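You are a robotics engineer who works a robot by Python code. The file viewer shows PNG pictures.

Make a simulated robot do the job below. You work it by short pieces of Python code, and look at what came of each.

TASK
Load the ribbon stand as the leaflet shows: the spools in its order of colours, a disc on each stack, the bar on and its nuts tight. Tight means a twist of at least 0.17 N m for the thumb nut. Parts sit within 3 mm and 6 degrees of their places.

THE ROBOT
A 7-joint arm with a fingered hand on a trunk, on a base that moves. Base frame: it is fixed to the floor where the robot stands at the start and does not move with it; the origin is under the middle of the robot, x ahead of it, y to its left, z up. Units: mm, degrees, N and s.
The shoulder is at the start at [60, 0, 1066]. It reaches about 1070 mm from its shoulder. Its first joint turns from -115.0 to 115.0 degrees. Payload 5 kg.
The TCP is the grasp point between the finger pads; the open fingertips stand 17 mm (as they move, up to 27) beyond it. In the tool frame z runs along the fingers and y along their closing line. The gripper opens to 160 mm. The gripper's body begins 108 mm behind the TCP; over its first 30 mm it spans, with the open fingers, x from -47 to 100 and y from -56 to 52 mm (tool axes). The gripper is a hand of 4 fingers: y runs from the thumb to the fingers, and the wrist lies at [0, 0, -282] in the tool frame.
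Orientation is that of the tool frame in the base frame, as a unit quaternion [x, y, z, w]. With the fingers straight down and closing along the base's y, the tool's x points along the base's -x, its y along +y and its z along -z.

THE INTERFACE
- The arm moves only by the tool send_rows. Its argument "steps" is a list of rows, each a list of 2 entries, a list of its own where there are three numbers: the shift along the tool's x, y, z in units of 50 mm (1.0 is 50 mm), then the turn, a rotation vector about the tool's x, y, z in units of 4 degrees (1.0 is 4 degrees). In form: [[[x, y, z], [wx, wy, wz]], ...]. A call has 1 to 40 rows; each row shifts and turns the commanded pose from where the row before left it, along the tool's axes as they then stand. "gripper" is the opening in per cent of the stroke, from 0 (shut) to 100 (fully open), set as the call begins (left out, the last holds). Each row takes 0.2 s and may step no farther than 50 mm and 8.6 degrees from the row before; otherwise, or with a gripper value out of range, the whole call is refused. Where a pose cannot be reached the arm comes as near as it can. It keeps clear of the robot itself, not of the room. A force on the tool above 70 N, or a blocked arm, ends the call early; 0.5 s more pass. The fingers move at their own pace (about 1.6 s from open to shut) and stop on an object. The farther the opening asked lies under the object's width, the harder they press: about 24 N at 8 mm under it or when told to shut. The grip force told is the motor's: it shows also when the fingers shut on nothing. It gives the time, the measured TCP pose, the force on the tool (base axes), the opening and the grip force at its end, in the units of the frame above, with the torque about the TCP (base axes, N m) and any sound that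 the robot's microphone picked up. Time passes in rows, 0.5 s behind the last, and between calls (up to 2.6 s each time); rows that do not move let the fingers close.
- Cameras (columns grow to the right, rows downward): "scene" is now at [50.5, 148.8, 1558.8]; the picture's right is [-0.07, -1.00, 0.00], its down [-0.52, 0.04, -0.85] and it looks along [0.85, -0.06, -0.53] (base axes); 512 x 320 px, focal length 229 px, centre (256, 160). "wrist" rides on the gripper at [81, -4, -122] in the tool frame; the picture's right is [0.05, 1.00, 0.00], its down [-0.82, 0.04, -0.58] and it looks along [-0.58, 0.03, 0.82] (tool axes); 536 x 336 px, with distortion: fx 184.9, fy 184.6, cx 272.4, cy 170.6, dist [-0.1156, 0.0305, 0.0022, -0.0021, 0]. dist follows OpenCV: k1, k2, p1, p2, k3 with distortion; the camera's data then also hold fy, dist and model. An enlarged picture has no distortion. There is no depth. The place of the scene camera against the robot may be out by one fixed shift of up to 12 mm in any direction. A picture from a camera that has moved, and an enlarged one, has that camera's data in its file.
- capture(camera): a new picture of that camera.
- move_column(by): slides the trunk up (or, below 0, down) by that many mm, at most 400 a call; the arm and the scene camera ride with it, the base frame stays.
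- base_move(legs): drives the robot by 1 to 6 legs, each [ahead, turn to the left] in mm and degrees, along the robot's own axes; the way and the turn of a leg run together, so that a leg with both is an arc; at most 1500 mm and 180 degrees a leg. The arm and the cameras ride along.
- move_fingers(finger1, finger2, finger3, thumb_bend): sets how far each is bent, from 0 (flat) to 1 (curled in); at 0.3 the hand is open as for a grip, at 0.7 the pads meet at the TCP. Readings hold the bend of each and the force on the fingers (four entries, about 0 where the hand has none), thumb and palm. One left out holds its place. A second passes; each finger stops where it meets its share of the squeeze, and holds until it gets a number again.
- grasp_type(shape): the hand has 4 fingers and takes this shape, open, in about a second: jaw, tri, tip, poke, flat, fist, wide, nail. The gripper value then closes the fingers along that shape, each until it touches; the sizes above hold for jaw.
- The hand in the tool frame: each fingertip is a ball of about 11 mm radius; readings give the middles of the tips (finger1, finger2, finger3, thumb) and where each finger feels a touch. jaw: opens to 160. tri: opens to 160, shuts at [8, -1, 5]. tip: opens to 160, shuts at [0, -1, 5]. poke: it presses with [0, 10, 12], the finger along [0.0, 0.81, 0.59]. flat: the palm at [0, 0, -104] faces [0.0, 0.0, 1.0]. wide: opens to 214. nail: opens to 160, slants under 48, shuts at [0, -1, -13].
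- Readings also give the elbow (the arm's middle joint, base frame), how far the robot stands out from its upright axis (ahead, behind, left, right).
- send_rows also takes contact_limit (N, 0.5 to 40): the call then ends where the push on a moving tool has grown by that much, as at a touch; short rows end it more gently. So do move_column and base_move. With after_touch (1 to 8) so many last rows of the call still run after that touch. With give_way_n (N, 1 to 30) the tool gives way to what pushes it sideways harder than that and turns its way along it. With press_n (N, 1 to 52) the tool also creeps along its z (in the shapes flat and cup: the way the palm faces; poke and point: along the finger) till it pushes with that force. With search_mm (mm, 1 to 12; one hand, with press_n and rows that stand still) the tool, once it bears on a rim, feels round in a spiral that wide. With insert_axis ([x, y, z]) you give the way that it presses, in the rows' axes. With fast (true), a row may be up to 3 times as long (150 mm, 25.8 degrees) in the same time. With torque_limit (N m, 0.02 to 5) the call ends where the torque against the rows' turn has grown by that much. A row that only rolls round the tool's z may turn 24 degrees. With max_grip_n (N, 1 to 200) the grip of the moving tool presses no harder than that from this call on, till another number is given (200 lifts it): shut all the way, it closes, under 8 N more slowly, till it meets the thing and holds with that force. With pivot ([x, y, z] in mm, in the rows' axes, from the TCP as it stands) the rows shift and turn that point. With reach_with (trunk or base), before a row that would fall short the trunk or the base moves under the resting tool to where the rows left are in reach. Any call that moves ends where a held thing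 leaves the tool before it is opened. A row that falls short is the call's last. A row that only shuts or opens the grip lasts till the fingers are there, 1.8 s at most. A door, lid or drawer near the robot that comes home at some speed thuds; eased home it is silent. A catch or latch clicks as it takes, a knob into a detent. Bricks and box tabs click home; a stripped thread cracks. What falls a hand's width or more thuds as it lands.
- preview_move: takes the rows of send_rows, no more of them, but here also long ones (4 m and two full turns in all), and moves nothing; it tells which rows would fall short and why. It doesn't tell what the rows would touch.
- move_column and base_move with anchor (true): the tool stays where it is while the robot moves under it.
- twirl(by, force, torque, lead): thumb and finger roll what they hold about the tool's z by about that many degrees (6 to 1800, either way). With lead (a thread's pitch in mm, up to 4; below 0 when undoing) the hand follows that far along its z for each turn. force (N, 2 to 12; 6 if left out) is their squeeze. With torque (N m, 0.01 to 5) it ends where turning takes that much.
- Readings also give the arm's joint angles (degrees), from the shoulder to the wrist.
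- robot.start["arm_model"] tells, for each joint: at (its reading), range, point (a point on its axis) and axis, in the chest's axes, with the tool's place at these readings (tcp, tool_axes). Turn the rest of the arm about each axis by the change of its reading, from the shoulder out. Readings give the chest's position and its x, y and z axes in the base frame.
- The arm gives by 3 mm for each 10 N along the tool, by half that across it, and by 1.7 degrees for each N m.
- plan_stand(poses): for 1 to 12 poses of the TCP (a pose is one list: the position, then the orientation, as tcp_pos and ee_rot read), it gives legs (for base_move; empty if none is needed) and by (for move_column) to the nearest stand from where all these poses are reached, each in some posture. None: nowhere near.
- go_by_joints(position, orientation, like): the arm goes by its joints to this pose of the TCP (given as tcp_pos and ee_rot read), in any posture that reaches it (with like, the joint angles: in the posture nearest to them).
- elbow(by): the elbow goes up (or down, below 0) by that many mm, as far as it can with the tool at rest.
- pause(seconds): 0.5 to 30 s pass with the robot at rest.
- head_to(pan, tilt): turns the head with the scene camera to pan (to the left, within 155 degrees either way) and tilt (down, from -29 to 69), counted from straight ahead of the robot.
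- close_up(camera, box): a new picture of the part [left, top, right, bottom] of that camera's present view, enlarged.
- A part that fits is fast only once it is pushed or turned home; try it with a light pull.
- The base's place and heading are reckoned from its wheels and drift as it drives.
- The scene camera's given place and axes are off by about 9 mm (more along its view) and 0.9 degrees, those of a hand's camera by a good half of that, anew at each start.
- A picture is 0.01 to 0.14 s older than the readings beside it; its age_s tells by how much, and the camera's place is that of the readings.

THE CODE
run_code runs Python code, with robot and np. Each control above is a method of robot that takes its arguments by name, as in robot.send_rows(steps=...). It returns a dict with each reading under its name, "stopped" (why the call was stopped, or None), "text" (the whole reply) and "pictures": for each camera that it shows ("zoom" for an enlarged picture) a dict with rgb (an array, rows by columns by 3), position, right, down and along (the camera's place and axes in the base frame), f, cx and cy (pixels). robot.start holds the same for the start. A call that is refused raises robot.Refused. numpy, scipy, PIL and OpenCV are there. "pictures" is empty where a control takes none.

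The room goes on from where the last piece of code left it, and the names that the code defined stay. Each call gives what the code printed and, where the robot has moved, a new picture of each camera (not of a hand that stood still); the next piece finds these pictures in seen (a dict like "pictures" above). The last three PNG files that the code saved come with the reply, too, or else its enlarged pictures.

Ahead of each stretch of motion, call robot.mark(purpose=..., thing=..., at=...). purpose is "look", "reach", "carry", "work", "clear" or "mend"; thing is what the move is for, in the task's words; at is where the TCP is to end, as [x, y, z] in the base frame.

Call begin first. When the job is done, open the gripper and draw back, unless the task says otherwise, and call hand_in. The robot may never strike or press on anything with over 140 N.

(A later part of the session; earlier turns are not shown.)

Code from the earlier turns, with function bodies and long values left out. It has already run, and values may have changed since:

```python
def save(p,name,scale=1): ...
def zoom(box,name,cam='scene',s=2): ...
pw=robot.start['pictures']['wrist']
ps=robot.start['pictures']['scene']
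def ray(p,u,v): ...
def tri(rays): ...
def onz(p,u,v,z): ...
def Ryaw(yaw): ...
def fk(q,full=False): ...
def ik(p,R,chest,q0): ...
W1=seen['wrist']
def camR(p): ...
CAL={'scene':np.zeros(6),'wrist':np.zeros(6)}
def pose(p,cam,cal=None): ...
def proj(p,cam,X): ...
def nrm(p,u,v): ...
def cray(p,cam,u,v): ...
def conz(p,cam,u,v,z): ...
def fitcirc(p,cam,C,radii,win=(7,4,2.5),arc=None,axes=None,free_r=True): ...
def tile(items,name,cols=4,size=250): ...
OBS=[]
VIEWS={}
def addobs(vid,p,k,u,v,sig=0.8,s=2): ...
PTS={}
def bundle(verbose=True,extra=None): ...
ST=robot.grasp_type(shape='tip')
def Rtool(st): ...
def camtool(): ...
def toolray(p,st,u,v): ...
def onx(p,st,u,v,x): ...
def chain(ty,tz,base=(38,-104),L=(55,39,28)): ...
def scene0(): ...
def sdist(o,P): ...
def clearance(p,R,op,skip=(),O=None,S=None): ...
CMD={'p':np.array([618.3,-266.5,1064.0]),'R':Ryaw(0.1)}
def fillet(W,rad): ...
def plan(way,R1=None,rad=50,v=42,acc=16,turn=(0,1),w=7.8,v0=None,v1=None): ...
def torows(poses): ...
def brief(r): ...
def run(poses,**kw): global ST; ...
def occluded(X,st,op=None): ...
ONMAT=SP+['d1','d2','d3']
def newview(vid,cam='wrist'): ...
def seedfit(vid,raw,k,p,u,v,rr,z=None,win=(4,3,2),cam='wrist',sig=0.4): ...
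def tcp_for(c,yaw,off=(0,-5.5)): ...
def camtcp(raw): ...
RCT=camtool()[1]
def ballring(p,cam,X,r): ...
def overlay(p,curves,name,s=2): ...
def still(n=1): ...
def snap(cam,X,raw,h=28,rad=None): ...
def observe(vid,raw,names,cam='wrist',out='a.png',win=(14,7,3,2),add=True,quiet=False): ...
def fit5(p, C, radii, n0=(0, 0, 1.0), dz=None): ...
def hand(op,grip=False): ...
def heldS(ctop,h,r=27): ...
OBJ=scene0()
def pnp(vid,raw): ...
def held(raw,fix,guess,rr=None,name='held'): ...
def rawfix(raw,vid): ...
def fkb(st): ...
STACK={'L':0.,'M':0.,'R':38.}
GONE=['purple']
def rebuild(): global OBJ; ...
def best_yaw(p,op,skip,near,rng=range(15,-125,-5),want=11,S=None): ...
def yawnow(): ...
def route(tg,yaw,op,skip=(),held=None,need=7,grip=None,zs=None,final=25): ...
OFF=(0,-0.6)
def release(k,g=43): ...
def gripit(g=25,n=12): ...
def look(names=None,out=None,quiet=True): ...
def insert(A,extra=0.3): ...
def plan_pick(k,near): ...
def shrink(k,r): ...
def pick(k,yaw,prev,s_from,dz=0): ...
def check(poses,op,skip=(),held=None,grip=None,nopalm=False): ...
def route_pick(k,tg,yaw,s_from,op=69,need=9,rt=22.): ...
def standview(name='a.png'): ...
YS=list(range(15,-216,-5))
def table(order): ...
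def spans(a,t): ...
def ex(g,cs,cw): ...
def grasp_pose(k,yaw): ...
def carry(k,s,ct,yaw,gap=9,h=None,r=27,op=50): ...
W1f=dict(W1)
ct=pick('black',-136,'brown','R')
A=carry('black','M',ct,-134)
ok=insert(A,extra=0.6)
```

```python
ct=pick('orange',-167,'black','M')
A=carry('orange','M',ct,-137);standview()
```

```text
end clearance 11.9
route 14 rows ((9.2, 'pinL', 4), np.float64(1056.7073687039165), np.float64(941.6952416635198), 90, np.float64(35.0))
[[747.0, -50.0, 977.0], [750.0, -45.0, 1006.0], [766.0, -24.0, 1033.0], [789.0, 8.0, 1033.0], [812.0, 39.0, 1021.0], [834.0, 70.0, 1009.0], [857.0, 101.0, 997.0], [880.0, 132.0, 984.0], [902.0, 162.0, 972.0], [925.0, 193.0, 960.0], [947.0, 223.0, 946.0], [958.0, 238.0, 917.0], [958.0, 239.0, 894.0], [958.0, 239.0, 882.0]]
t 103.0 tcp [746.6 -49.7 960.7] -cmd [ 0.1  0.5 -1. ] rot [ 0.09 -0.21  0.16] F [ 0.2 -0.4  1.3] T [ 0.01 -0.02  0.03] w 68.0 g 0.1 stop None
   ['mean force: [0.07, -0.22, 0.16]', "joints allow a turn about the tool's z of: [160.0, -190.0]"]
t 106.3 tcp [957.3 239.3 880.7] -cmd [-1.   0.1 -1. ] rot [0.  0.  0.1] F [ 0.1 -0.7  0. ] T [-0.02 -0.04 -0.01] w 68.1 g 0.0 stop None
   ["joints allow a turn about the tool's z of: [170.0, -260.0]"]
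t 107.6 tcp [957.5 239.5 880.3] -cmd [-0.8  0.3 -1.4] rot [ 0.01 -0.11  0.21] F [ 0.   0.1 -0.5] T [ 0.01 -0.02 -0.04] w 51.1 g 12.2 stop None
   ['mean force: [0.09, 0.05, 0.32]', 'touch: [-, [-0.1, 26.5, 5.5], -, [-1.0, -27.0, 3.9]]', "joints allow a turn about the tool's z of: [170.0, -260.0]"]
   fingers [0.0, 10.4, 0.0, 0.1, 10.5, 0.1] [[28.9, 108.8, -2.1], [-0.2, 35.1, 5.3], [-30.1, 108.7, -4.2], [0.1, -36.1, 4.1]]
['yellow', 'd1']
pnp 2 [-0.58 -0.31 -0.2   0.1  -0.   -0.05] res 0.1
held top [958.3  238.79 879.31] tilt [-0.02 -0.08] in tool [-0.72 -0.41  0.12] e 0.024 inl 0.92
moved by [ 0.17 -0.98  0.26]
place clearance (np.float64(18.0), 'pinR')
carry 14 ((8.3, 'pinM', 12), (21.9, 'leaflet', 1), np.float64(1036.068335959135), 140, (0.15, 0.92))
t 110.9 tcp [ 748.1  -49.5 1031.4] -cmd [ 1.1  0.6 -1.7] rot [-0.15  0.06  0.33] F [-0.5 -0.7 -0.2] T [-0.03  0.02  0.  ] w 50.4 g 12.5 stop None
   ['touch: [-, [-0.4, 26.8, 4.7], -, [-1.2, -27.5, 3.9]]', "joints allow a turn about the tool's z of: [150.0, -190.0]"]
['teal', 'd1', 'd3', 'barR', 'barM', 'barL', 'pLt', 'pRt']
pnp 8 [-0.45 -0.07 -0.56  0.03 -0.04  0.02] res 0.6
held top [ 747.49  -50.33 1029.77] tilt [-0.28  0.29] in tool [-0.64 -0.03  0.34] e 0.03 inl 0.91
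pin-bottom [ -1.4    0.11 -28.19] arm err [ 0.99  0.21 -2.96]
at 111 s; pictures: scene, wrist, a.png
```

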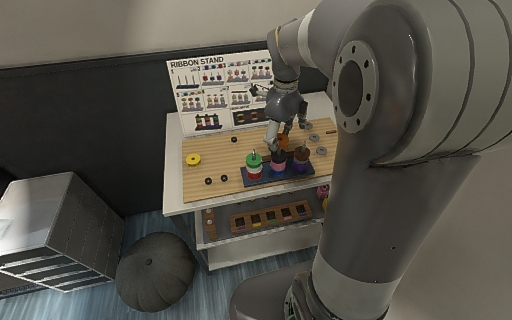

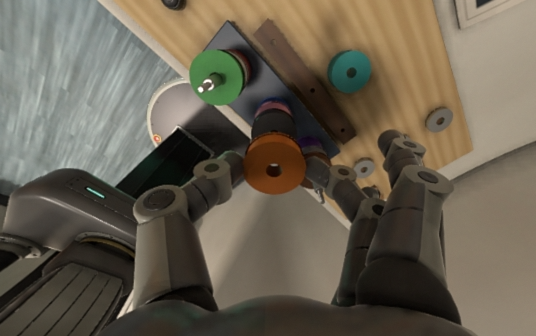

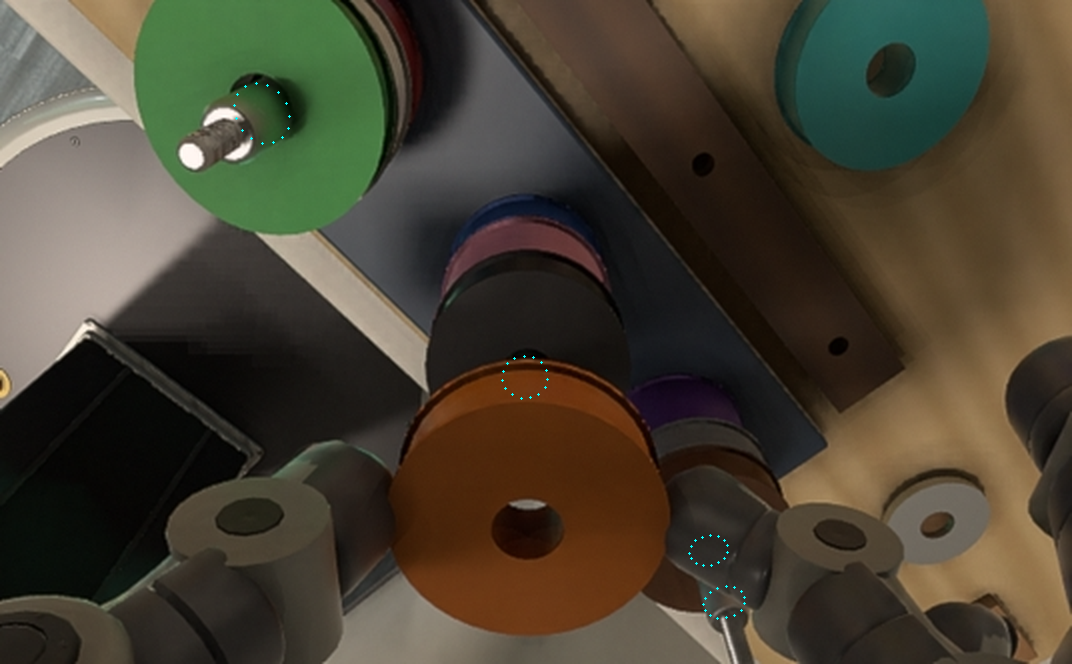

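```python
ok=insert(A,extra=0.8);assert ok
ct=pick('yellow',-135,'orange','M')
A=carry('yellow','L',ct,-133);standview()
```

```text
corr [-0.91  0.22] z [1029. 1022. 1014. 1006.  998.  989.  979.]
t 112.8 tcp [745.4 -51.  976.9] -cmd [-0.7 -1.1 -2.1] rot [-0.19  0.17  0.33] F [ 0.6 -0.3  1.6] T [ 0.04  0.03 -0.01] w 50.6 g 11.8 stop None
   ['touch: [-, [-0.2, 27.1, 5.6], -, [-1.4, -26.7, 3.4]]', "joints allow a turn about the tool's z of: [150.0, -200.0]"]
held top [747.86 -50.19 975.49] tilt [-0.35  0.12] in tool [-0.78 -0.09  0.19] e 0.041 inl 0.7
gap under -1.4 slip [-0.14 -0.07 -0.16]
end clearance 11.9
route 13 rows ((9.4, 'pinL', 4), np.float64(1059.0380790317217), np.float64(941.6952416635198), 90, np.float64(35.0))
[[746.0, -49.0, 994.0], [750.0, -42.0, 1021.0], [763.0, -11.0, 1037.0], [778.0, 24.0, 1029.0], [793.0, 58.0, 1016.0], [808.0, 92.0, 1002.0], [823.0, 125.0, 988.0], [838.0, 159.0, 975.0], [852.0, 193.0, 961.0], [867.0, 226.0, 945.0], [873.0, 241.0, 916.0], [874.0, 241.0, 893.0], [874.0, 241.0, 882.0]]
t 114.3 tcp [745.8 -51.2 976.7] -cmd [-0.3 -1.3 -2.3] rot [-0.19  0.17  0.33] F [ 0.5 -0.1  0. ] T [ 0.01 -0.01 -0.01] w 68.6 g 0.1 stop None
   ['mean force: [-0.02, 0.01, 0.53]', "joints allow a turn about the tool's z of: [150.0, -200.0]"]
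t 117.2 tcp [873.6 240.6 882.2] -cmd [ 0.  -0.7  0.5] rot [-0.02 -0.26  0.28] F [ 0.3 -0.7  3.6] T [-0.12 -0.12 -0.04] w 68.5 g 0.0 stop None
   ['touch: [-, [-0.6, 45.8, 18.8], -, -]', "joints allow a turn about the tool's z of: [210.0, -240.0]"]
Traceback (most recent call last):
  File "code50", line 3, in <module>
    ct=pick('yellow',-135,'orange','M')
  File "code33", line 15, in pick
    assert r['stopped'] is None and np.linalg.norm(r['wrist_force'])<3
           ^^^^^^^^^^^^^^^^^^^^^^^^^^^^^^^^^^^^^^^^^^^^^^^^^^^^^^^^^^^
AssertionError
at 117 s; pictures: scene, wrist, 400_zoom.png
```

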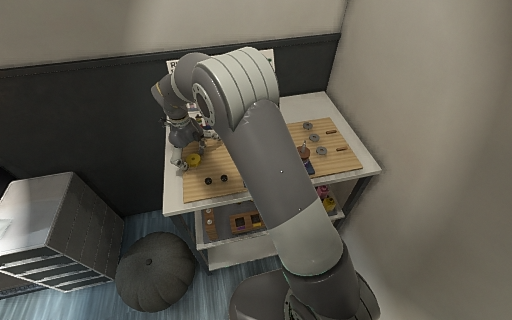

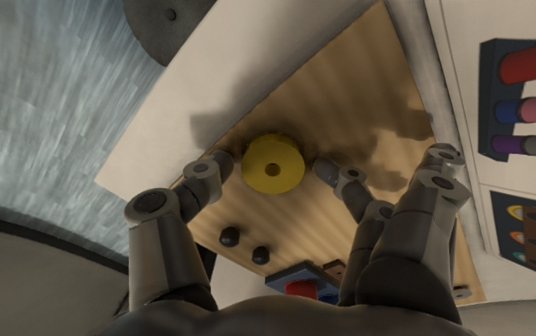

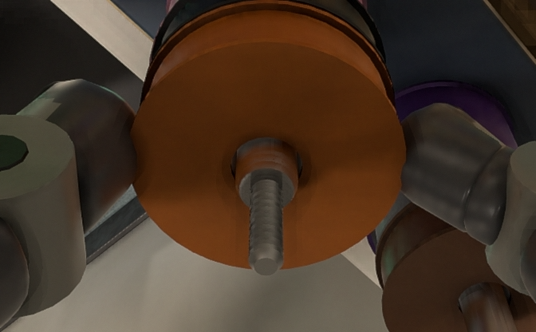

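```python
k='yellow';tg=CMD['p']+[0,0,1.5]
r=run([(tg,CMD['R'])]*2,gripper=25,max_grip_n=12);print(r['finger forces'],r['fingertips'])
if r['gripper_force']<10: r=gripit()
assert 47<r['gripper_width']<53
ONMAT.remove(k);GONE.append(k)
raw,fix=look();C,n,ct,it=held(raw,fix,[0,-.6,1]);print('moved by',C-PTS[k])
A=carry('yellow','L',ct,-133);standview()
```

```text
t 118.2 tcp [873.3 240.2 882.1] -cmd [-0.3 -1.1 -1.1] rot [0.11 0.04 0.18] F [ 0.  -0.1 -0.1] T [0.03 0.   0.01] w 50.9 g 12.5 stop None
   ['touch: [-, [-0.8, 25.9, 6.0], -, [1.2, -28.1, 3.8]]', "joints allow a turn about the tool's z of: [210.0, -240.0]"]
[0.0, 9.4, 0.1, 0.1, 9.5, 0.0] [[29.8, 116.0, -7.9], [0.4, 33.8, 5.9], [-30.9, 116.8, -9.6], [-0.3, -38.9, 4.0]]
['barL']
pnp 1 [ 0.38 -0.31  0.34 -0.05 -0.    0.05] res 0.1
held top [873.5  242.03 879.51] tilt [-0.44  0.34] in tool [-0.41 -0.48  0.32] e 0.024 inl 0.92
moved by [0.33 0.31 0.49]
place clearance (np.float64(17.9), 'stackM')
carry 11 ((8.3, 'pinL', 9), (49.4, 'nut3', 1), np.float64(1036.2609738234307), 140, (0.15, 0.92))
t 120.9 tcp [ 749.6   36.3 1031.5] -cmd [ 0.8  1.6 -1.8] rot [-0.06 -0.15  0.13] F [-0.4  0.3  0.6] T [ 0.04 -0.02  0.02] w 50.3 g 12.1 stop None
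   ['touch: [-, [-1.0, 27.3, 6.5], -, [1.3, -27.5, 3.7]]', "joints allow a turn about the tool's z of: [150.0, -200.0]"]
['teal', 'barR', 'barM', 'barL', 'pMt']
pnp 5 [ 0.37 -0.34 -0.47  0.05 -0.02  0.03] res 0.7
held top [ 749.91   35.61 1031.58] tilt [-0.18 -0.06] in tool [-0.06  0.03  0.24] e 0.026 inl 0.92
pin-bottom [ -1.8   -0.91 -29.98] arm err [ 1.13  0.98 -1.44]
at 121 s; pictures: scene, wrist, a.png
```

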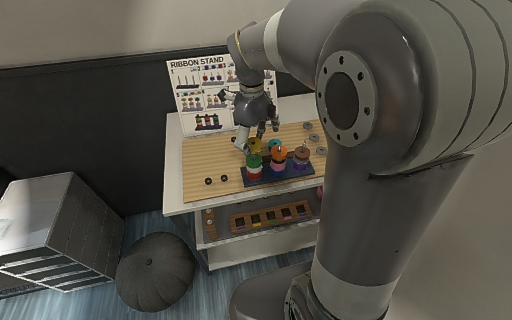

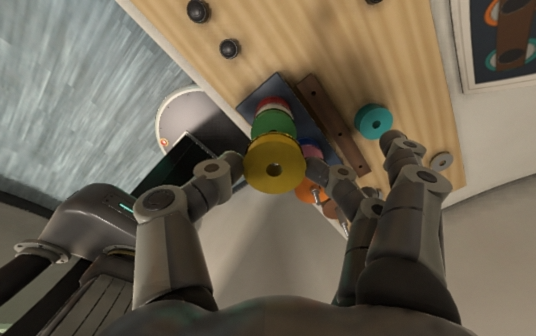

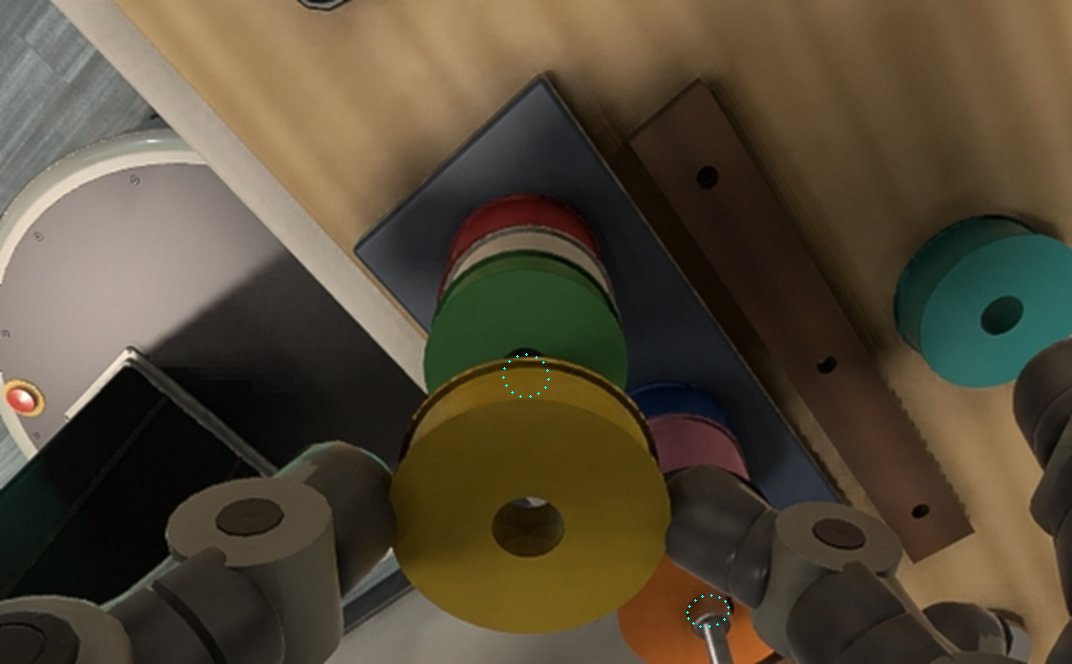

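```python
ok=insert(A,extra=0.8);assert ok
ct=pick('teal',-163,'yellow','L',dz=0.5)
A=carry('teal','R',ct,-140);standview()
```

```text
corr [-1.23 -0.42] z [1029. 1022. 1014. 1006.  998.  989.  979.]
t 122.8 tcp [748.3  33.2 977.8] -cmd [ 0.7 -1.1 -1.1] rot [-0.11 -0.05  0.13] F [ 0.  -0.6  1.5] T [ 0.   -0.01 -0.02] w 50.3 g 12.0 stop None
   ['touch: [-, [-0.9, 26.8, 6.3], -, [1.1, -27.2, 2.9]]', "joints allow a turn about the tool's z of: [150.0, -200.0]"]
held top [749.59  34.27 976.23] tilt [-0.09 -0.14] in tool [-0.36  0.16  0.28] e 0.052 inl 0.74
gap under -0.7 slip [-0.29  0.13  0.04]
end clearance 11.9
route 10 rows ((10.5, 'stackL', 1), np.float64(1058.9364346488182), np.float64(998.9364346488182), 110, np.float64(89.14072876911962))
[[748.0, 34.0, 993.0], [753.0, 29.0, 1020.0], [777.0, 6.0, 1037.0], [804.0, -20.0, 1030.0], [829.0, -44.0, 1013.0], [850.0, -63.0, 987.0], [862.0, -75.0, 952.0], [866.0, -78.0, 919.0], [866.0, -79.0, 896.0], [866.0, -79.0, 885.0]]
t 124.3 tcp [748.6  33.2 977.6] -cmd [ 1.  -1.1 -1.3] rot [-0.11 -0.05  0.13] F [-0.3  0.2 -0.2] T [-0.01 -0.03  0.01] w 68.0 g 0.1 stop None
   ['mean force: [-0.05, -0.11, 0.53]', "joints allow a turn about the tool's z of: [150.0, -200.0]"]
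t 126.8 tcp [866.7 -77.7 883.6] -cmd [ 0.8  1.  -1.2] rot [-0.13  0.1   0.14] F [-0.1 -0.6 -1. ] T [ 0.   -0.01 -0.01] w 67.5 g 0.0 stop None
   ["joints allow a turn about the tool's z of: [220.0, -240.0]"]
t 127.9 tcp [866.8 -77.6 883.6] -cmd [ 0.9  1.1 -1.2] rot [-0.11 -0.02  0.14] F [-0.6 -0.5  0.2] T [ 0.01  0.   -0.01] w 49.0 g 12.4 stop None
   ['mean force: [-0.12, -0.07, -0.16]', 'touch: [-, [-0.8, 27.0, 6.3], -, [-1.5, -27.2, 3.7]]', "joints allow a turn about the tool's z of: [220.0, -240.0]"]
   fingers [0.1, 10.6, 0.0, 0.1, 10.6, 0.1] [[30.0, 112.7, -5.4], [-0.1, 34.0, 6.1], [-29.8, 110.6, -4.0], [0.5, -36.9, 3.7]]
['d3', 'barR', 'barM', 'barL']
pnp 4 [ 0.45  0.36 -0.86  0.07  0.02  0.02] res 0.5
held top [865.01 -77.8  887.21] tilt [-1.03 -0.18] in tool [-2.88 -0.2  -4.66] e 0.022 inl 0.97
moved by [-0.73  0.35  0.41]
place clearance (np.float64(17.7), 'stackM')
carry 9 ((8.3, 'pinR', 7), (10.4, 'bar', 1), np.float64(1039.2878800888075), 140, (0.15, 0.92))
t 130.1 tcp [ 746.9 -134.5 1034.6] -cmd [ 0.4 -0.8 -1.7] rot [ 0.    0.   -0.12] F [-0.7 -1.2  0.2] T [-0.03  0.02  0.  ] w 49.2 g 11.8 stop None
   ['touch: [-, [-1.0, 26.0, 6.7], -, [-1.0, -27.0, 3.9]]', "joints allow a turn about the tool's z of: [160.0, -180.0]"]
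['d1', 'd2', 'd3', 'barR', 'barM', 'pLt', 'pMt']
pnp 7 [ 0.47 -0.02 -1.5   0.1  -0.04 -0.01] res 0.8
held top [ 743.75 -136.   1037.71] tilt [-1.2  -0.94] in tool [-2.81  0.03 -4.39] e 0.022 inl 0.96
pin-bottom [ -0.12   0.22 -28.17] arm err [-0.61 -0.51 -2.97]
at 130 s; pictures: scene, wrist, a.png
```

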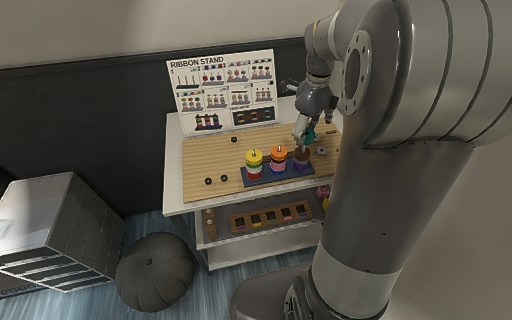

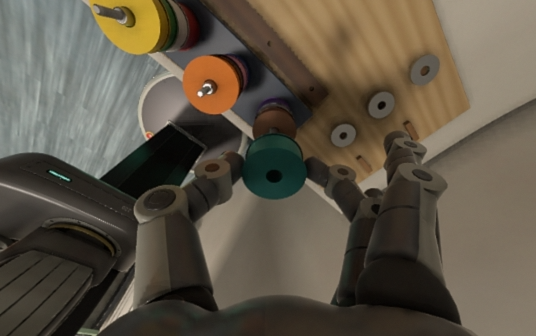

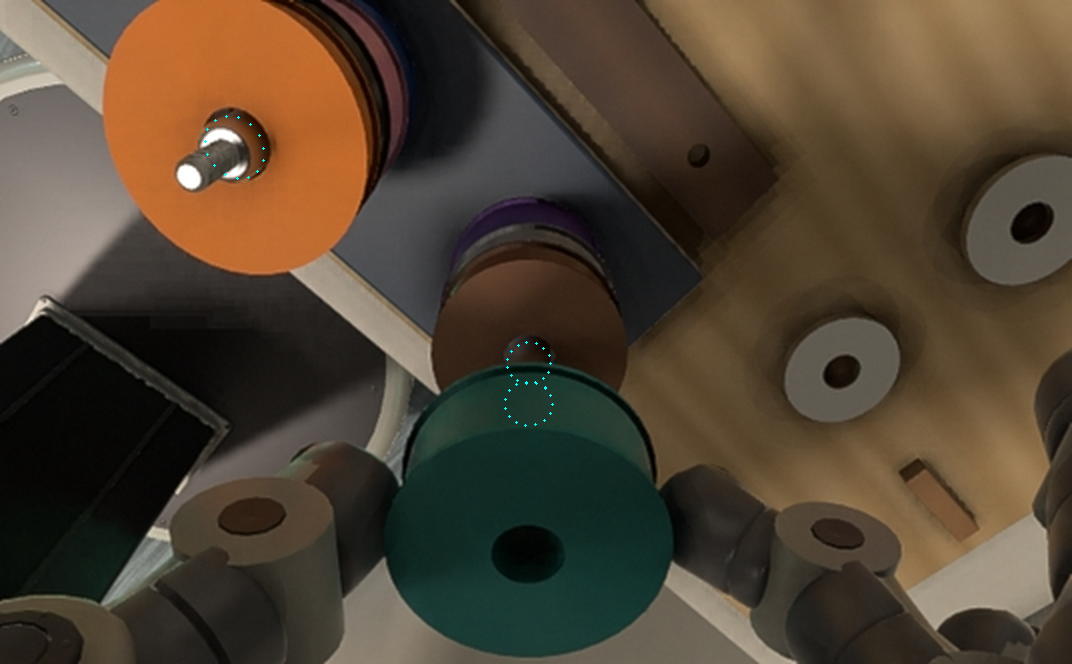

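```python
ok=insert(A,extra=0.8);assert ok
raw,fix=look()
bundle(False,ex);MAT=PTS['red'][2]-38;BASE=MAT+16;print(MAT,RCT@CAL['wrist'][:3]);rebuild()
for k in ['pLt','pMt','pRt','pLs','d1','d2','d3','barL','barM','barR']: print(k,PTS[k])
for k in ['d1','d2','d3']:
    rr=[(o['r']*(pose(dict(VIEWS[o['v']]['p'],fix=VIEWS[o['v']]['fix']),'wrist')[0][2]-PTS[k][2])/(VIEWS[o['v']]['p']['position'][2]+5-o['z'])) for o in OBS if o['pt']==k and 'r' in o and int(o['v'][1:])>20]
    print(k,np.round(rr,2).tolist())
for k in ['d1','d2','d3']:
    a=np.array([clearance(tcp_for(np.r_[PTS[k][:2],MAT+18.5],y,OFF),Ryaw(y).as_matrix(),56,[k],S=hand(56,'both'))[0] for y in YS]);print(k,spans(a,8),spans(a,12),a.max());OBJ.pop(k)
rebuild()
q=snap('wrist',PTS['d1'],raw,rad=22);save(q,'a.png',2);q=snap('wrist',PTS['barR'],raw,rad=22);save(q,'b.png',2)
```

```text
corr [-0.43 -0.04] z [1032. 1025. 1017. 1009. 1001.  988.  974.]
t 131.9 tcp [ 747.4 -133.6  972.6] -cmd [ 1.3  0.1 -1.7] rot [ 0.11  0.04 -0.12] F [-0.8  0.5 -0.5] T [0.01 0.   0.02] w 49.9 g 12.2 stop None
   ['touch: [-, [-1.1, 26.7, 5.2], -, [-2.1, -26.4, 4.3]]', "joints allow a turn about the tool's z of: [270.0, -190.0]"]
held top [ 745.51 -135.89  977.43] tilt [ 1.09 -1.23] in tool [-3.44  0.09 -5.92] e 0.041 inl 0.76
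gap under 0.5 slip [-0.63  0.06 -1.53]
['d1', 'd2', 'd3', 'barR', 'barM', 'pMt', 'pRt']
pnp 7 [-0.2   0.16 -0.56 -0.03  0.03 -0.05] res 0.5
cost 108.0 n 310 scene [-1.23 -0.29 -3.    0.14 -0.46  0.41] [-2.28  4.06  5.62] wrist [ 0.53 -3.59 -8.73  0.17 -0.86 -0.03] +- [0.16 0.13 0.1  0.02 0.03 0.03] st [ 1.85  0.57 -0.09]
bad []
860.710620841088 [ 7.99  0.12 -5.05]
pLt [ 748.18   34.58 1004.79]
pMt [ 746.24  -50.47 1004.76]
pRt [ 744.28 -135.61 1004.71]
pLs [748.12  34.67 983.57]
d1 [ 796.91 -246.95  873.66]
d2 [ 871.99 -248.66  873.64]
d3 [ 947.05 -250.34  873.66]
barL [813.56  19.63 870.66]
barM [811.68 -65.44 870.66]
barR [ 809.75 -150.49  870.65]
d1 [[21.11, 6.82], [21.08, 6.88], [20.94, 6.83], [21.16, 6.86], [21.01, 6.85], [21.08, 6.82], [21.0, 6.83]]
d2 [[21.1, 6.82], [21.06, 6.81], [20.99, 6.87]]
d3 [[21.05, 6.92], [20.95, 6.86], [20.97, 6.87], [21.04, 6.95], [21.0, 6.91], [20.97, 6.92]]
d1 [(-40, -65), (-125, -130), (-155, -155), (-180, -185), (-210, -215)] [(-45, -55), (-185, -185), (-215, -215)] 16.9
d2 [(0, -65), (-120, -140), (-165, -170)] [(-5, -55), (-125, -140), (-170, -170)] 33.9
d3 [(15, -25), (-35, -55), (-65, -180), (-210, -210)] [(15, -25), (-35, -50), (-65, -180)] 77.5
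at 132 s; pictures: scene, wrist, a.png, b.png
```

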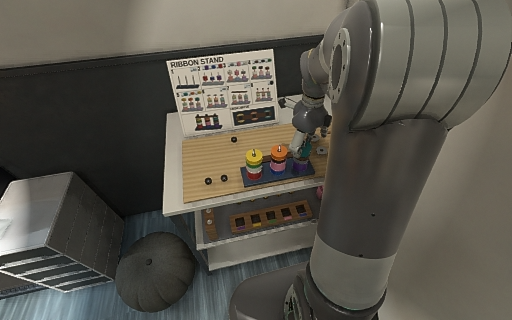

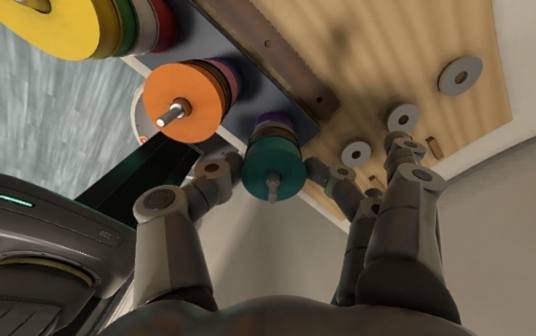

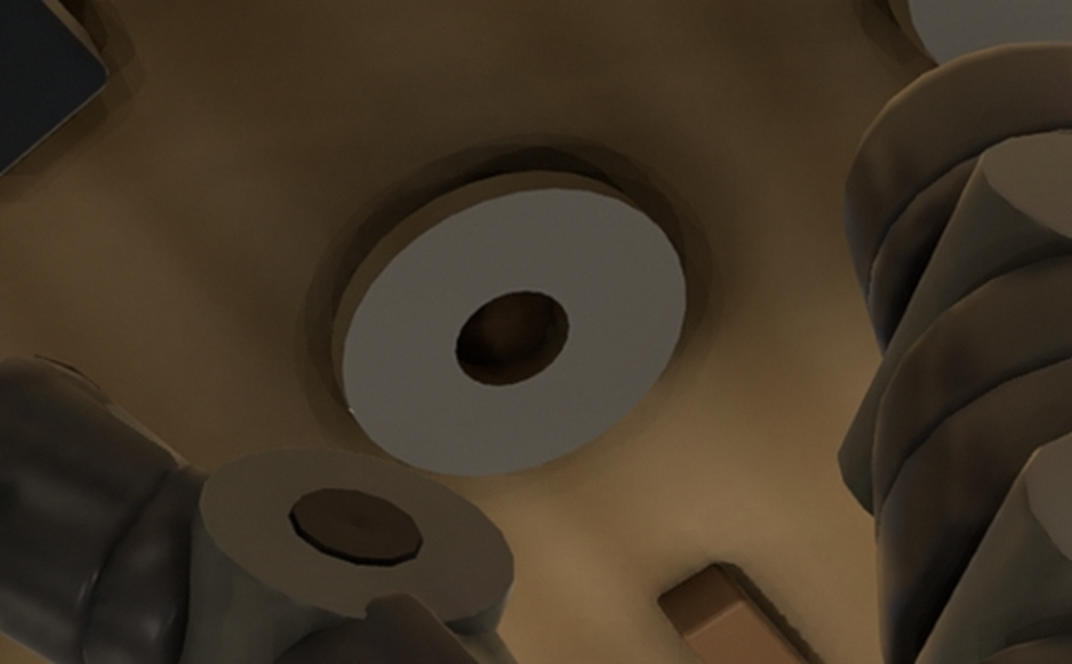

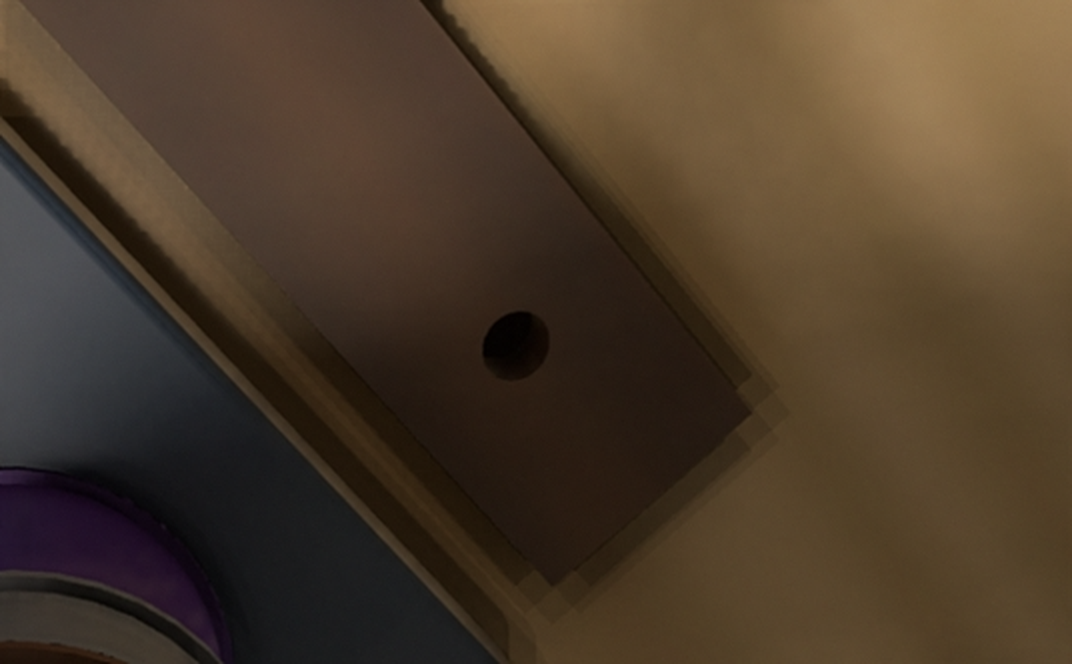

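```python
RD=[21.03,6.87]
def pickdisc(k,yaw,prev,s_from,g_open=43):
    tg=tcp_for(np.r_[PTS[k][:2],MAT+19.8],yaw,OFF);ps=route_pick(k,tg,yaw,s_from,op=69 if g_open==43 else 58,rt=15.)
    print(np.array([p for p,_ in ps]).round(0).tolist())
    if prev: release(prev,g_open)
    robot.mark(purpose='reach',thing='disc',at=[float(x) for x in tg])
    r=run(ps,gripper=36 if g_open!=43 else 38)
    assert r['stopped'] is None and np.linalg.norm(r['wrist_force'])<7.5
    r=gripit(15,10);assert 35<r['gripper_width']<44
    ONMAT.remove(k);GONE.append(k)
    raw,fix=look();C,n,ct,it=held(raw,fix,[0,-.6,5.5],RD);print('moved by',C-PTS[k]);zoom([200,120,350,215],'a.png',cam='wrist')
    return ct
print(clearance(tcp_for(np.r_[PTS['d2'][:2],MAT+18.5],-132,OFF),Ryaw(-132).as_matrix(),61,['d2'],S=hand(61,'both')))
ct=pickdisc('d2',-132,'teal','R')
```

```text
(np.float64(18.1), 'd1')
end clearance 17.3
route 10 rows ((10.4, 'stackR', 1), np.float64(1054.3020593421456), np.float64(994.3020593421456), 60, np.float64(88.79143850105766))
[[746.0, -134.0, 990.0], [749.0, -136.0, 1020.0], [772.0, -157.0, 1039.0], [801.0, -184.0, 1028.0], [829.0, -209.0, 1013.0], [852.0, -231.0, 988.0], [867.0, -244.0, 952.0], [872.0, -249.0, 917.0], [872.0, -249.0, 893.0], [872.0, -249.0, 881.0]]
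t 133.4 tcp [ 747.4 -133.6  972.3] -cmd [ 1.3  0.1 -2. ] rot [ 0.15 -0.07 -0.12] F [ 0.8 -0.3  0.4] T [0.01 0.01 0.03] w 68.5 g 0.0 stop None
   ['mean force: [-0.23, 0.08, 0.46]', "joints allow a turn about the tool's z of: [270.0, -190.0]"]
t 135.8 tcp [ 872.6 -247.6  880.6] -cmd [0.2 1.5 0.1] rot [-0.2   0.16  0.16] F [ 0.1 -0.1  2.1] T [-0.05 -0.05  0.03] w 61.0 g 0.1 stop None
   ['touch: [-, [1.5, 39.5, 17.8], -, -]', "joints allow a turn about the tool's z of: [260.0, -190.0]"]
t 136.5 tcp [ 872.9 -248.5  880.7] -cmd [0.5 0.6 0.2] rot [-0.05  0.1   0.16] F [-1.1  0.1  3.6] T [ 0.02  0.02 -0.01] w 36.7 g 8.5 stop None
   ['mean force: [-0.6, 0.23, 3.85]', 'touch: [-, [0.2, 22.8, 11.4], -, [0.8, -28.8, 12.5]]', "joints allow a turn about the tool's z of: [260.0, -190.0]"]
   fingers [0.0, 3.4, 0.0, 0.0, 5.1, 0.1] [[30.0, 124.5, -15.1], [0.3, 28.8, 7.4], [-30.0, 124.2, -14.8], [0.0, -32.5, 5.3]]
['d3', 'barR', 'barM']
pnp 3 [-0.26 -0.93 -0.61 -0.06 -0.01  0.  ] res 0.1
held top [ 872.29 -249.03  873.51] tilt [-0.12 -0.09] in tool [-1.58 -0.82  6.3 ] e 0.018 inl 0.91
moved by [ 0.3  -0.37 -0.13]
at 137 s; pictures: scene, wrist, a.png
```

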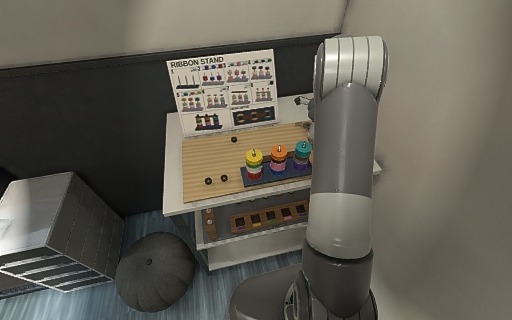

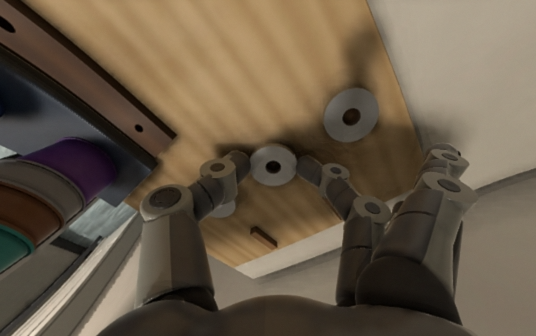

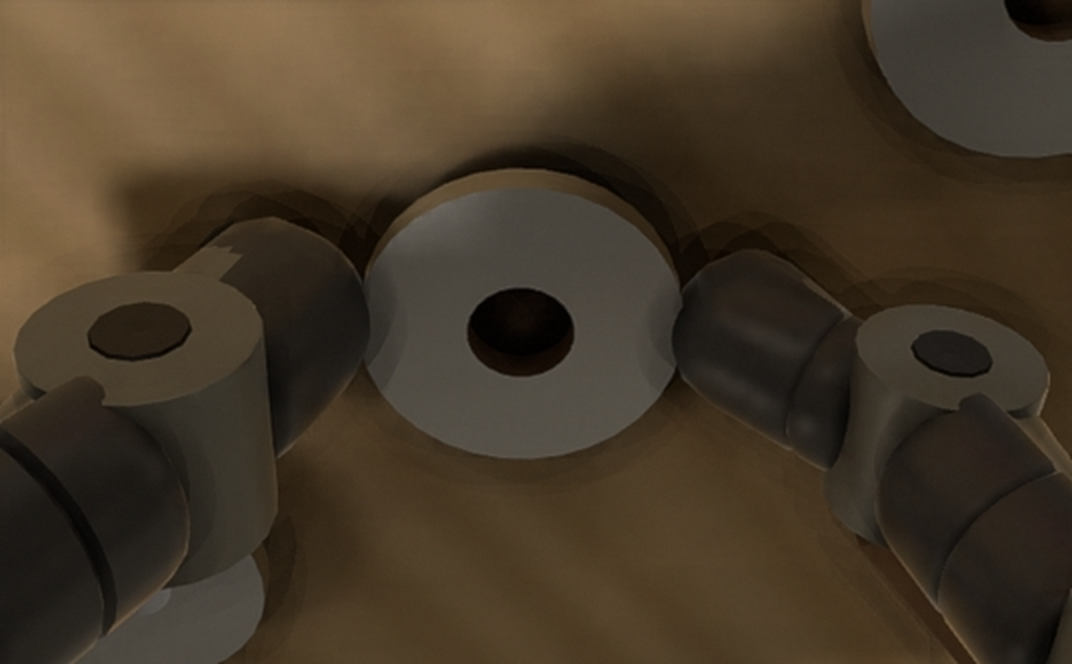

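```python
OBJ0=scene0
def scene0():
    O=OBJ0()
    for k in ['d1','d2','d3']:
        if k in GONE and k!=INHAND[0]: O['riser'+k]=('cyl',PTS[k][:2].copy(),16.,MAT,MAT+8)
    return O
INHAND=['d2']
A=carry('d2','R',ct,-132,gap=10,h=5,r=21,op=38);print(ST['finger forces'],ST['fingertips']);zoom([200,110,350,215],'a.png',cam='wrist');s=zoom([265,110,335,170],'b.png')
```

```text
place clearance (np.float64(26.8), 'stackM')
carry 10 ((9.3, 'pinR', 8), (23.3, 'd1', 1), np.float64(1039.3112324123272), 140, (0.15, 0.92))
t 139.0 tcp [ 744.  -135.4 1026.1] -cmd [-1.9 -0.4 -1.2] rot [-0.2   0.16  0.16] F [-0.2  0.8 -0.6] T [-0.02 -0.01  0.01] w 37.7 g 10.6 stop None
   ['touch: [-, [-0.4, 20.0, 5.4], -, [-0.7, -21.4, 5.9]]', "joints allow a turn about the tool's z of: [170.0, -170.0]"]
['d1', 'd3', 'barR', 'barM', 'pMt']
pnp 5 [ 0.12  0.2   0.51 -0.01 -0.05 -0.03] res 0.4
held top [ 743.88 -135.7  1019.36] tilt [-0.86  0.03] in tool [-1.59 -1.18  6.26] e 0.021 inl 0.85
pin-bottom [  0.28   0.12 -30.85] arm err [-0.08 -0.32 -1.7 ]
[0.1, 8.5, 0.0, 0.0, 8.5, 0.0] [[29.8, 99.0, 2.6], [0.3, 26.9, 5.7], [-30.6, 98.5, 3.0], [-0.3, -31.4, 3.4]]
at 139 s; pictures: scene, wrist, a.png, b.png
```

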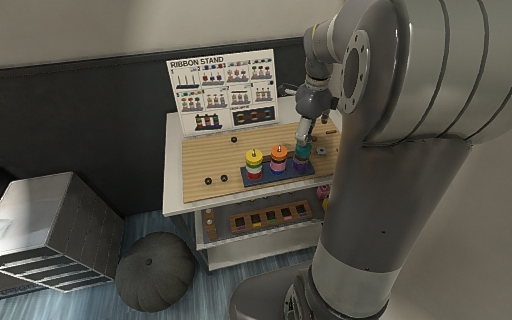

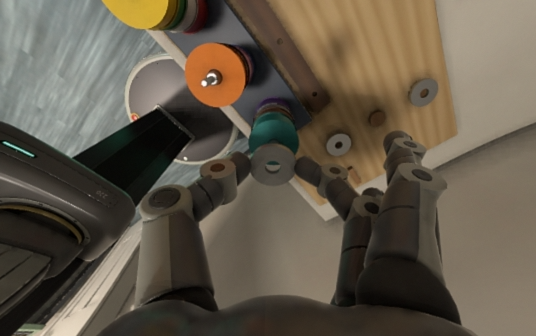

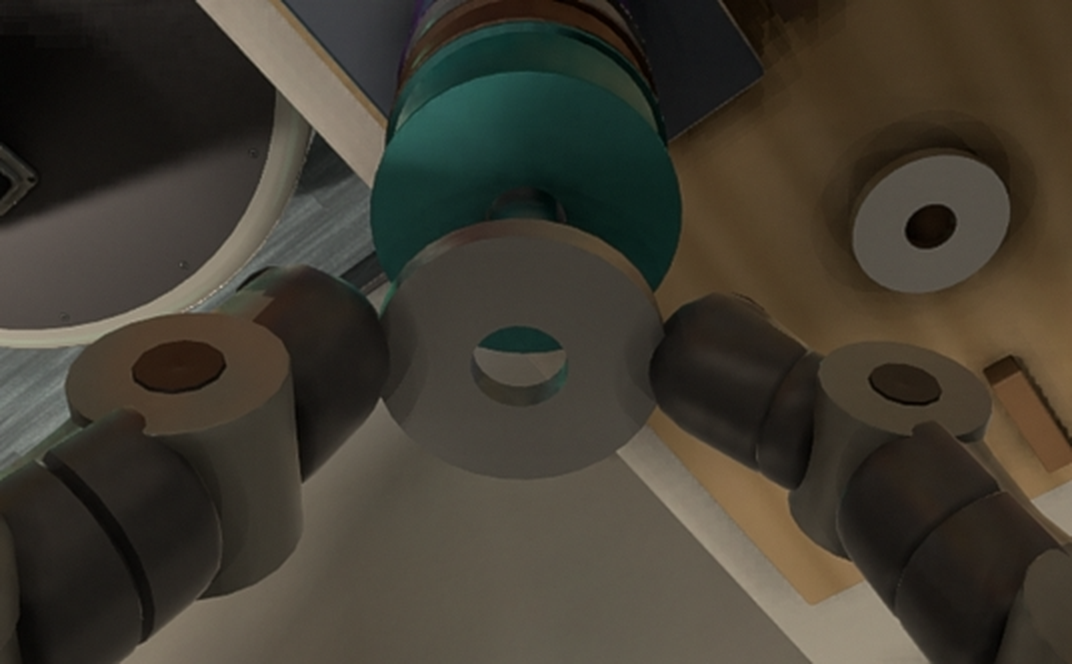

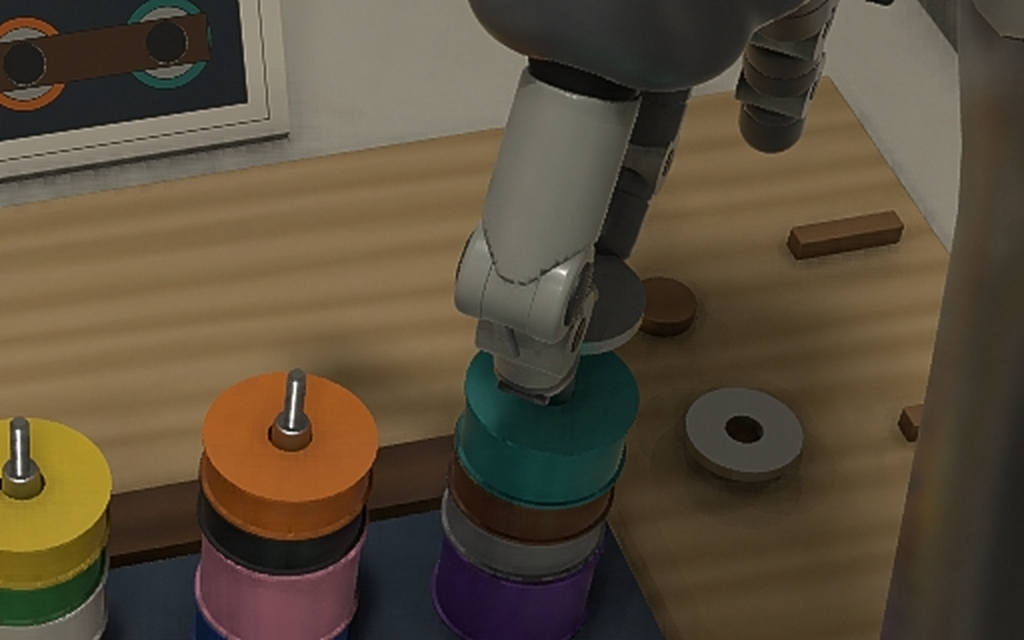

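```python
def setdisc(A):
    s=A['s'];corr=(A['d']+0.4*A['e'])[:2];p0=CMD['p'].copy();xy=p0[:2]+corr
    zs=BASE+STACK[s]+18.2+1.2;L=p0[2]-zs;u=np.linspace(0,1,6)[1:];zz=p0[2]-L*(0.5*u+0.5*(3*u*u-2*u**3))
    r=run([(np.r_[xy,z],CMD['R']) for z in zz])
    raw,fix=look();C,n,ct,it=held(raw,fix,A['ct'],RD);d=PTS['p'+s+'s']-(C-5*n)
    print('shoulder - disc bottom',d);return d
def seedisc(s,name='a.png'):
    raw=robot.capture(camera='wrist')['pictures']['wrist'];G=np.r_[PTS['p'+s+'s'][:2],BASE+105]
    p=snap('wrist',G,raw,rad=30);C,n,ft,e=fit5(p,G,RD);print('disc top',C-G,'tilt',np.degrees(n[:2]),round(e,3),round(ft['inl'],2));overlay(p,ft['rings'],name);return C-G
d=setdisc(A)
if np.linalg.norm(d[:2])<1.2:
    release('disc',36);seedisc('R')
```

```text
t 140.3 tcp [ 747.1 -135.6  995.3] -cmd [ 0.9 -0.6 -0.8] rot [-0.09  0.21  0.16] F [-0.2 -0.3  0.6] T [-0.02  0.01  0.  ] w 37.7 g 10.4 stop None
   ['touch: [-, [-0.2, 19.7, 5.7], -, [0.0, -22.0, 6.0]]', "joints allow a turn about the tool's z of: [170.0, -180.0]"]
['d1', 'd3', 'barR', 'barM', 'pMt', 'pRt']
pnp 6 [-0.1  -0.04 -0.64  0.   -0.06  0.08] res 0.5
held top [ 745.78 -135.66  988.  ] tilt [-0.54  0.18] in tool [-1.43 -1.02  6.1 ] e 0.025 inl 0.78
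shoulder - disc bottom [-1.59  0.08  0.51]
at 140 s; pictures: scene, wrist, 486_zoom.png, 487_zoom.png, 488_zoom.png
```

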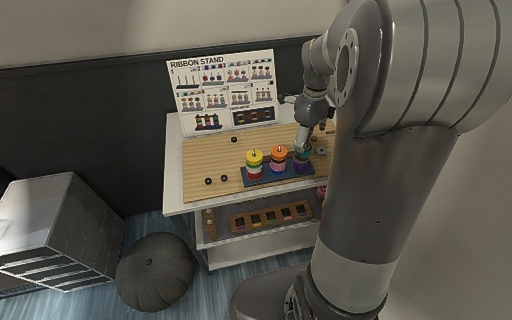

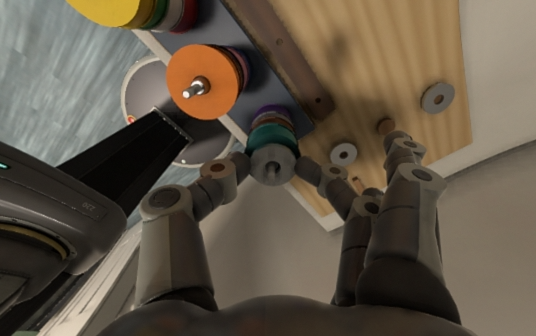

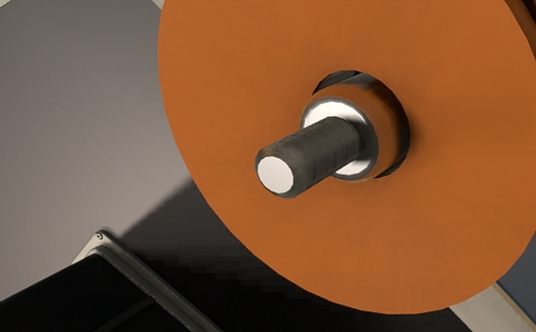

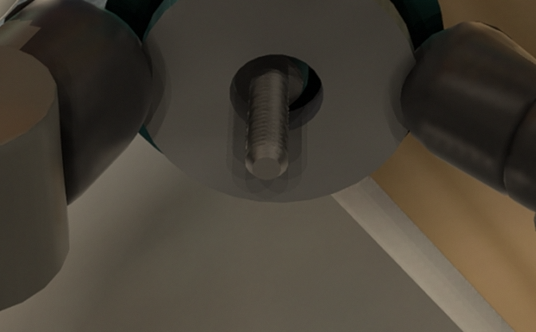

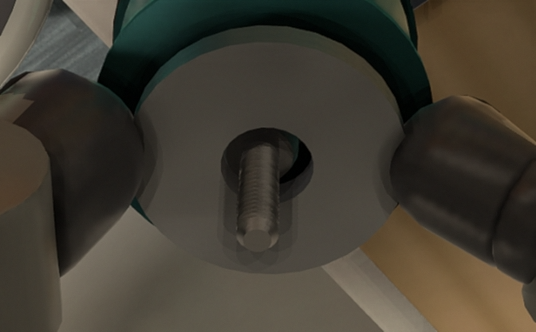

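```python
def nudge(d):
    return run([(CMD['p']+np.array(d)*0.6,CMD['R']),(CMD['p']+np.array(d),CMD['R'])])
nudge([-1.6,0.1,0])
raw,fix=look();C,n,ct,it=held(raw,fix,A['ct'],RD);d=PTS['pRs']-(C-5*n);print(d)
if np.linalg.norm(d[:2])<1.2:
    release('disc',36);seedisc('R')
```

```text
t 141.0 tcp [ 745.7 -134.7  993.8] -cmd [ 1.1  0.2 -2.3] rot [-0.09  0.21  0.16] F [ 0.3 -0.6 -0.9] T [ 0.    0.   -0.04] w 37.7 g 10.2 stop None
   ['touch: [-, [0.5, 20.9, 6.0], -, [-0.4, -22.6, 5.9]]', "joints allow a turn about the tool's z of: [170.0, -180.0]"]
['d1', 'd3', 'barR', 'barM', 'pMt', 'pRt']
pnp 6 [-0.13 -0.1  -0.12 -0.03  0.03 -0.01] res 0.4
held top [ 744.41 -135.41  987.57] tilt [-0.84  0.07] in tool [-1.65 -1.22  5.99] e 0.024 inl 0.81
[-0.25 -0.18  0.94]
t 142.3 tcp [ 745.7 -134.7  994.1] -cmd [ 1.1  0.2 -2. ] rot [-0.09  0.21  0.16] F [-0.5  0.2  0.4] T [-0.03  0.01 -0.01] w 56.9 g 0.1 stop None
   ['mean force: [-0.15, 0.03, -0.31]', "joints allow a turn about the tool's z of: [170.0, -180.0]"]
disc top [1.13 0.81 0.25] tilt [-0.14 -0.09] 0.025 0.85
at 142 s; pictures: scene, wrist, a.png
```

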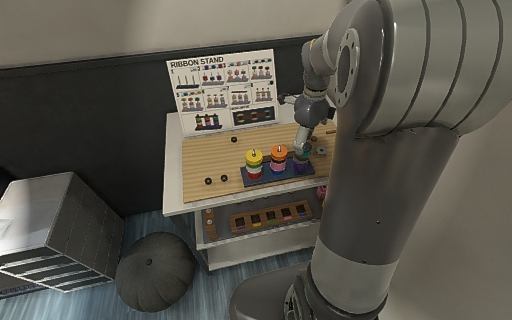

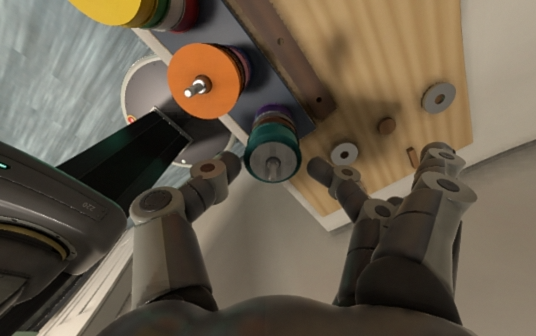

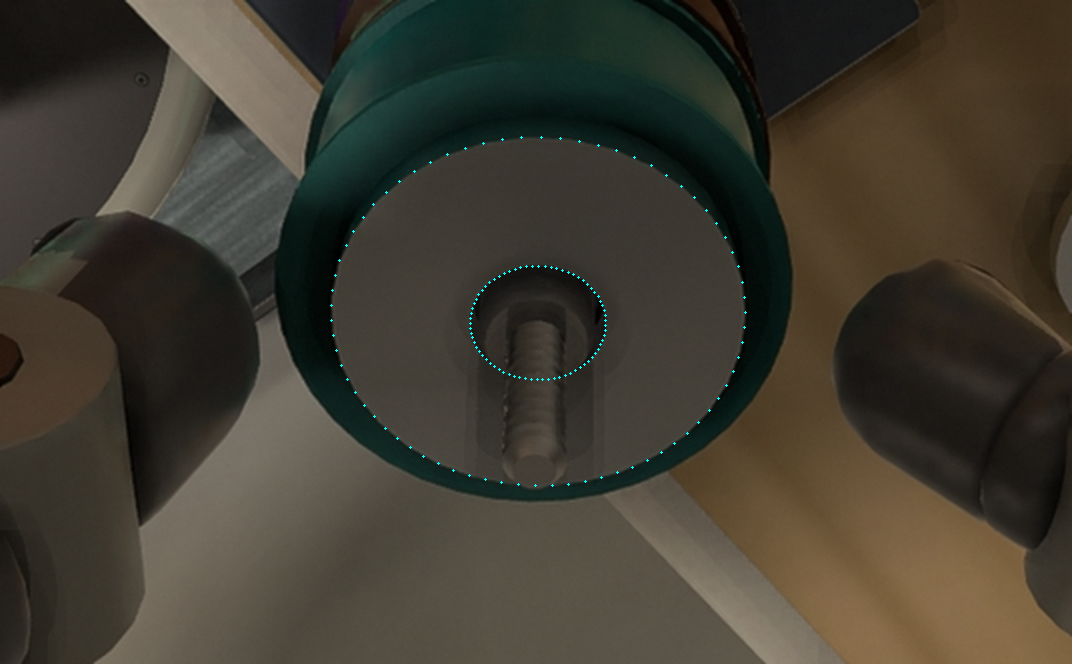

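```python
def scene0():
    O=OBJ0()
    for k in ['d1','d2','d3']:
        if k in GONE and k!=INHAND[0]: O['riser'+k]=('cyl',PTS[k][:2].copy(),11.,MAT,MAT+8)
    return O
INHAND[0]=None;STACK['R']=105.;rebuild()
for y in range(-118,-140,-3): print(y,clearance(tcp_for(np.r_[PTS['d1'][:2],MAT+18.5],y,OFF),Ryaw(y).as_matrix(),58,['d1'],S=hand(58)),clearance(tcp_for(np.r_[PTS['d1'][:2],MAT+18.5],y,OFF),Ryaw(y).as_matrix(),38,['d1'],S=np.r_[hand(38,True),[[30,99,4,12],[-30,99,4,12]]]))
print(OBJ['rest0'],OBJ['rest1'])
```

```text
-118 (np.float64(13.5), 'rest1') (np.float64(2.6), 'rest1')
-121 (np.float64(13.5), 'rest1') (np.float64(5.4), 'rest1')
-124 (np.float64(13.6), 'rest1') (np.float64(8.9), 'rest1')
-127 (np.float64(14.6), 'rest1') (np.float64(12.8), 'rest1')
-130 (np.float64(16.6), 'rest1') (np.float64(11.5), 'rest1')
-133 (np.float64(16.4), 'rest1') (np.float64(6.9), 'rest1')
-136 (np.float64(14.9), 'rest1') (np.float64(3.1), 'rest1')
-139 (np.float64(14.0), 'rest1') (np.float64(0.3), 'rest1')
('box', array([ 791.11, -331.01]), (5, 21), np.float64(860.710620841088), np.float64(868.710620841088), np.float64(-0.023836569030481834)) ('box', array([ 891.17, -333.82]), (5, 21), np.float64(860.710620841088), np.float64(868.710620841088), np.float64(-0.023836569030481834))
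at 142 s; pictures: none, as the robot has not moved
```

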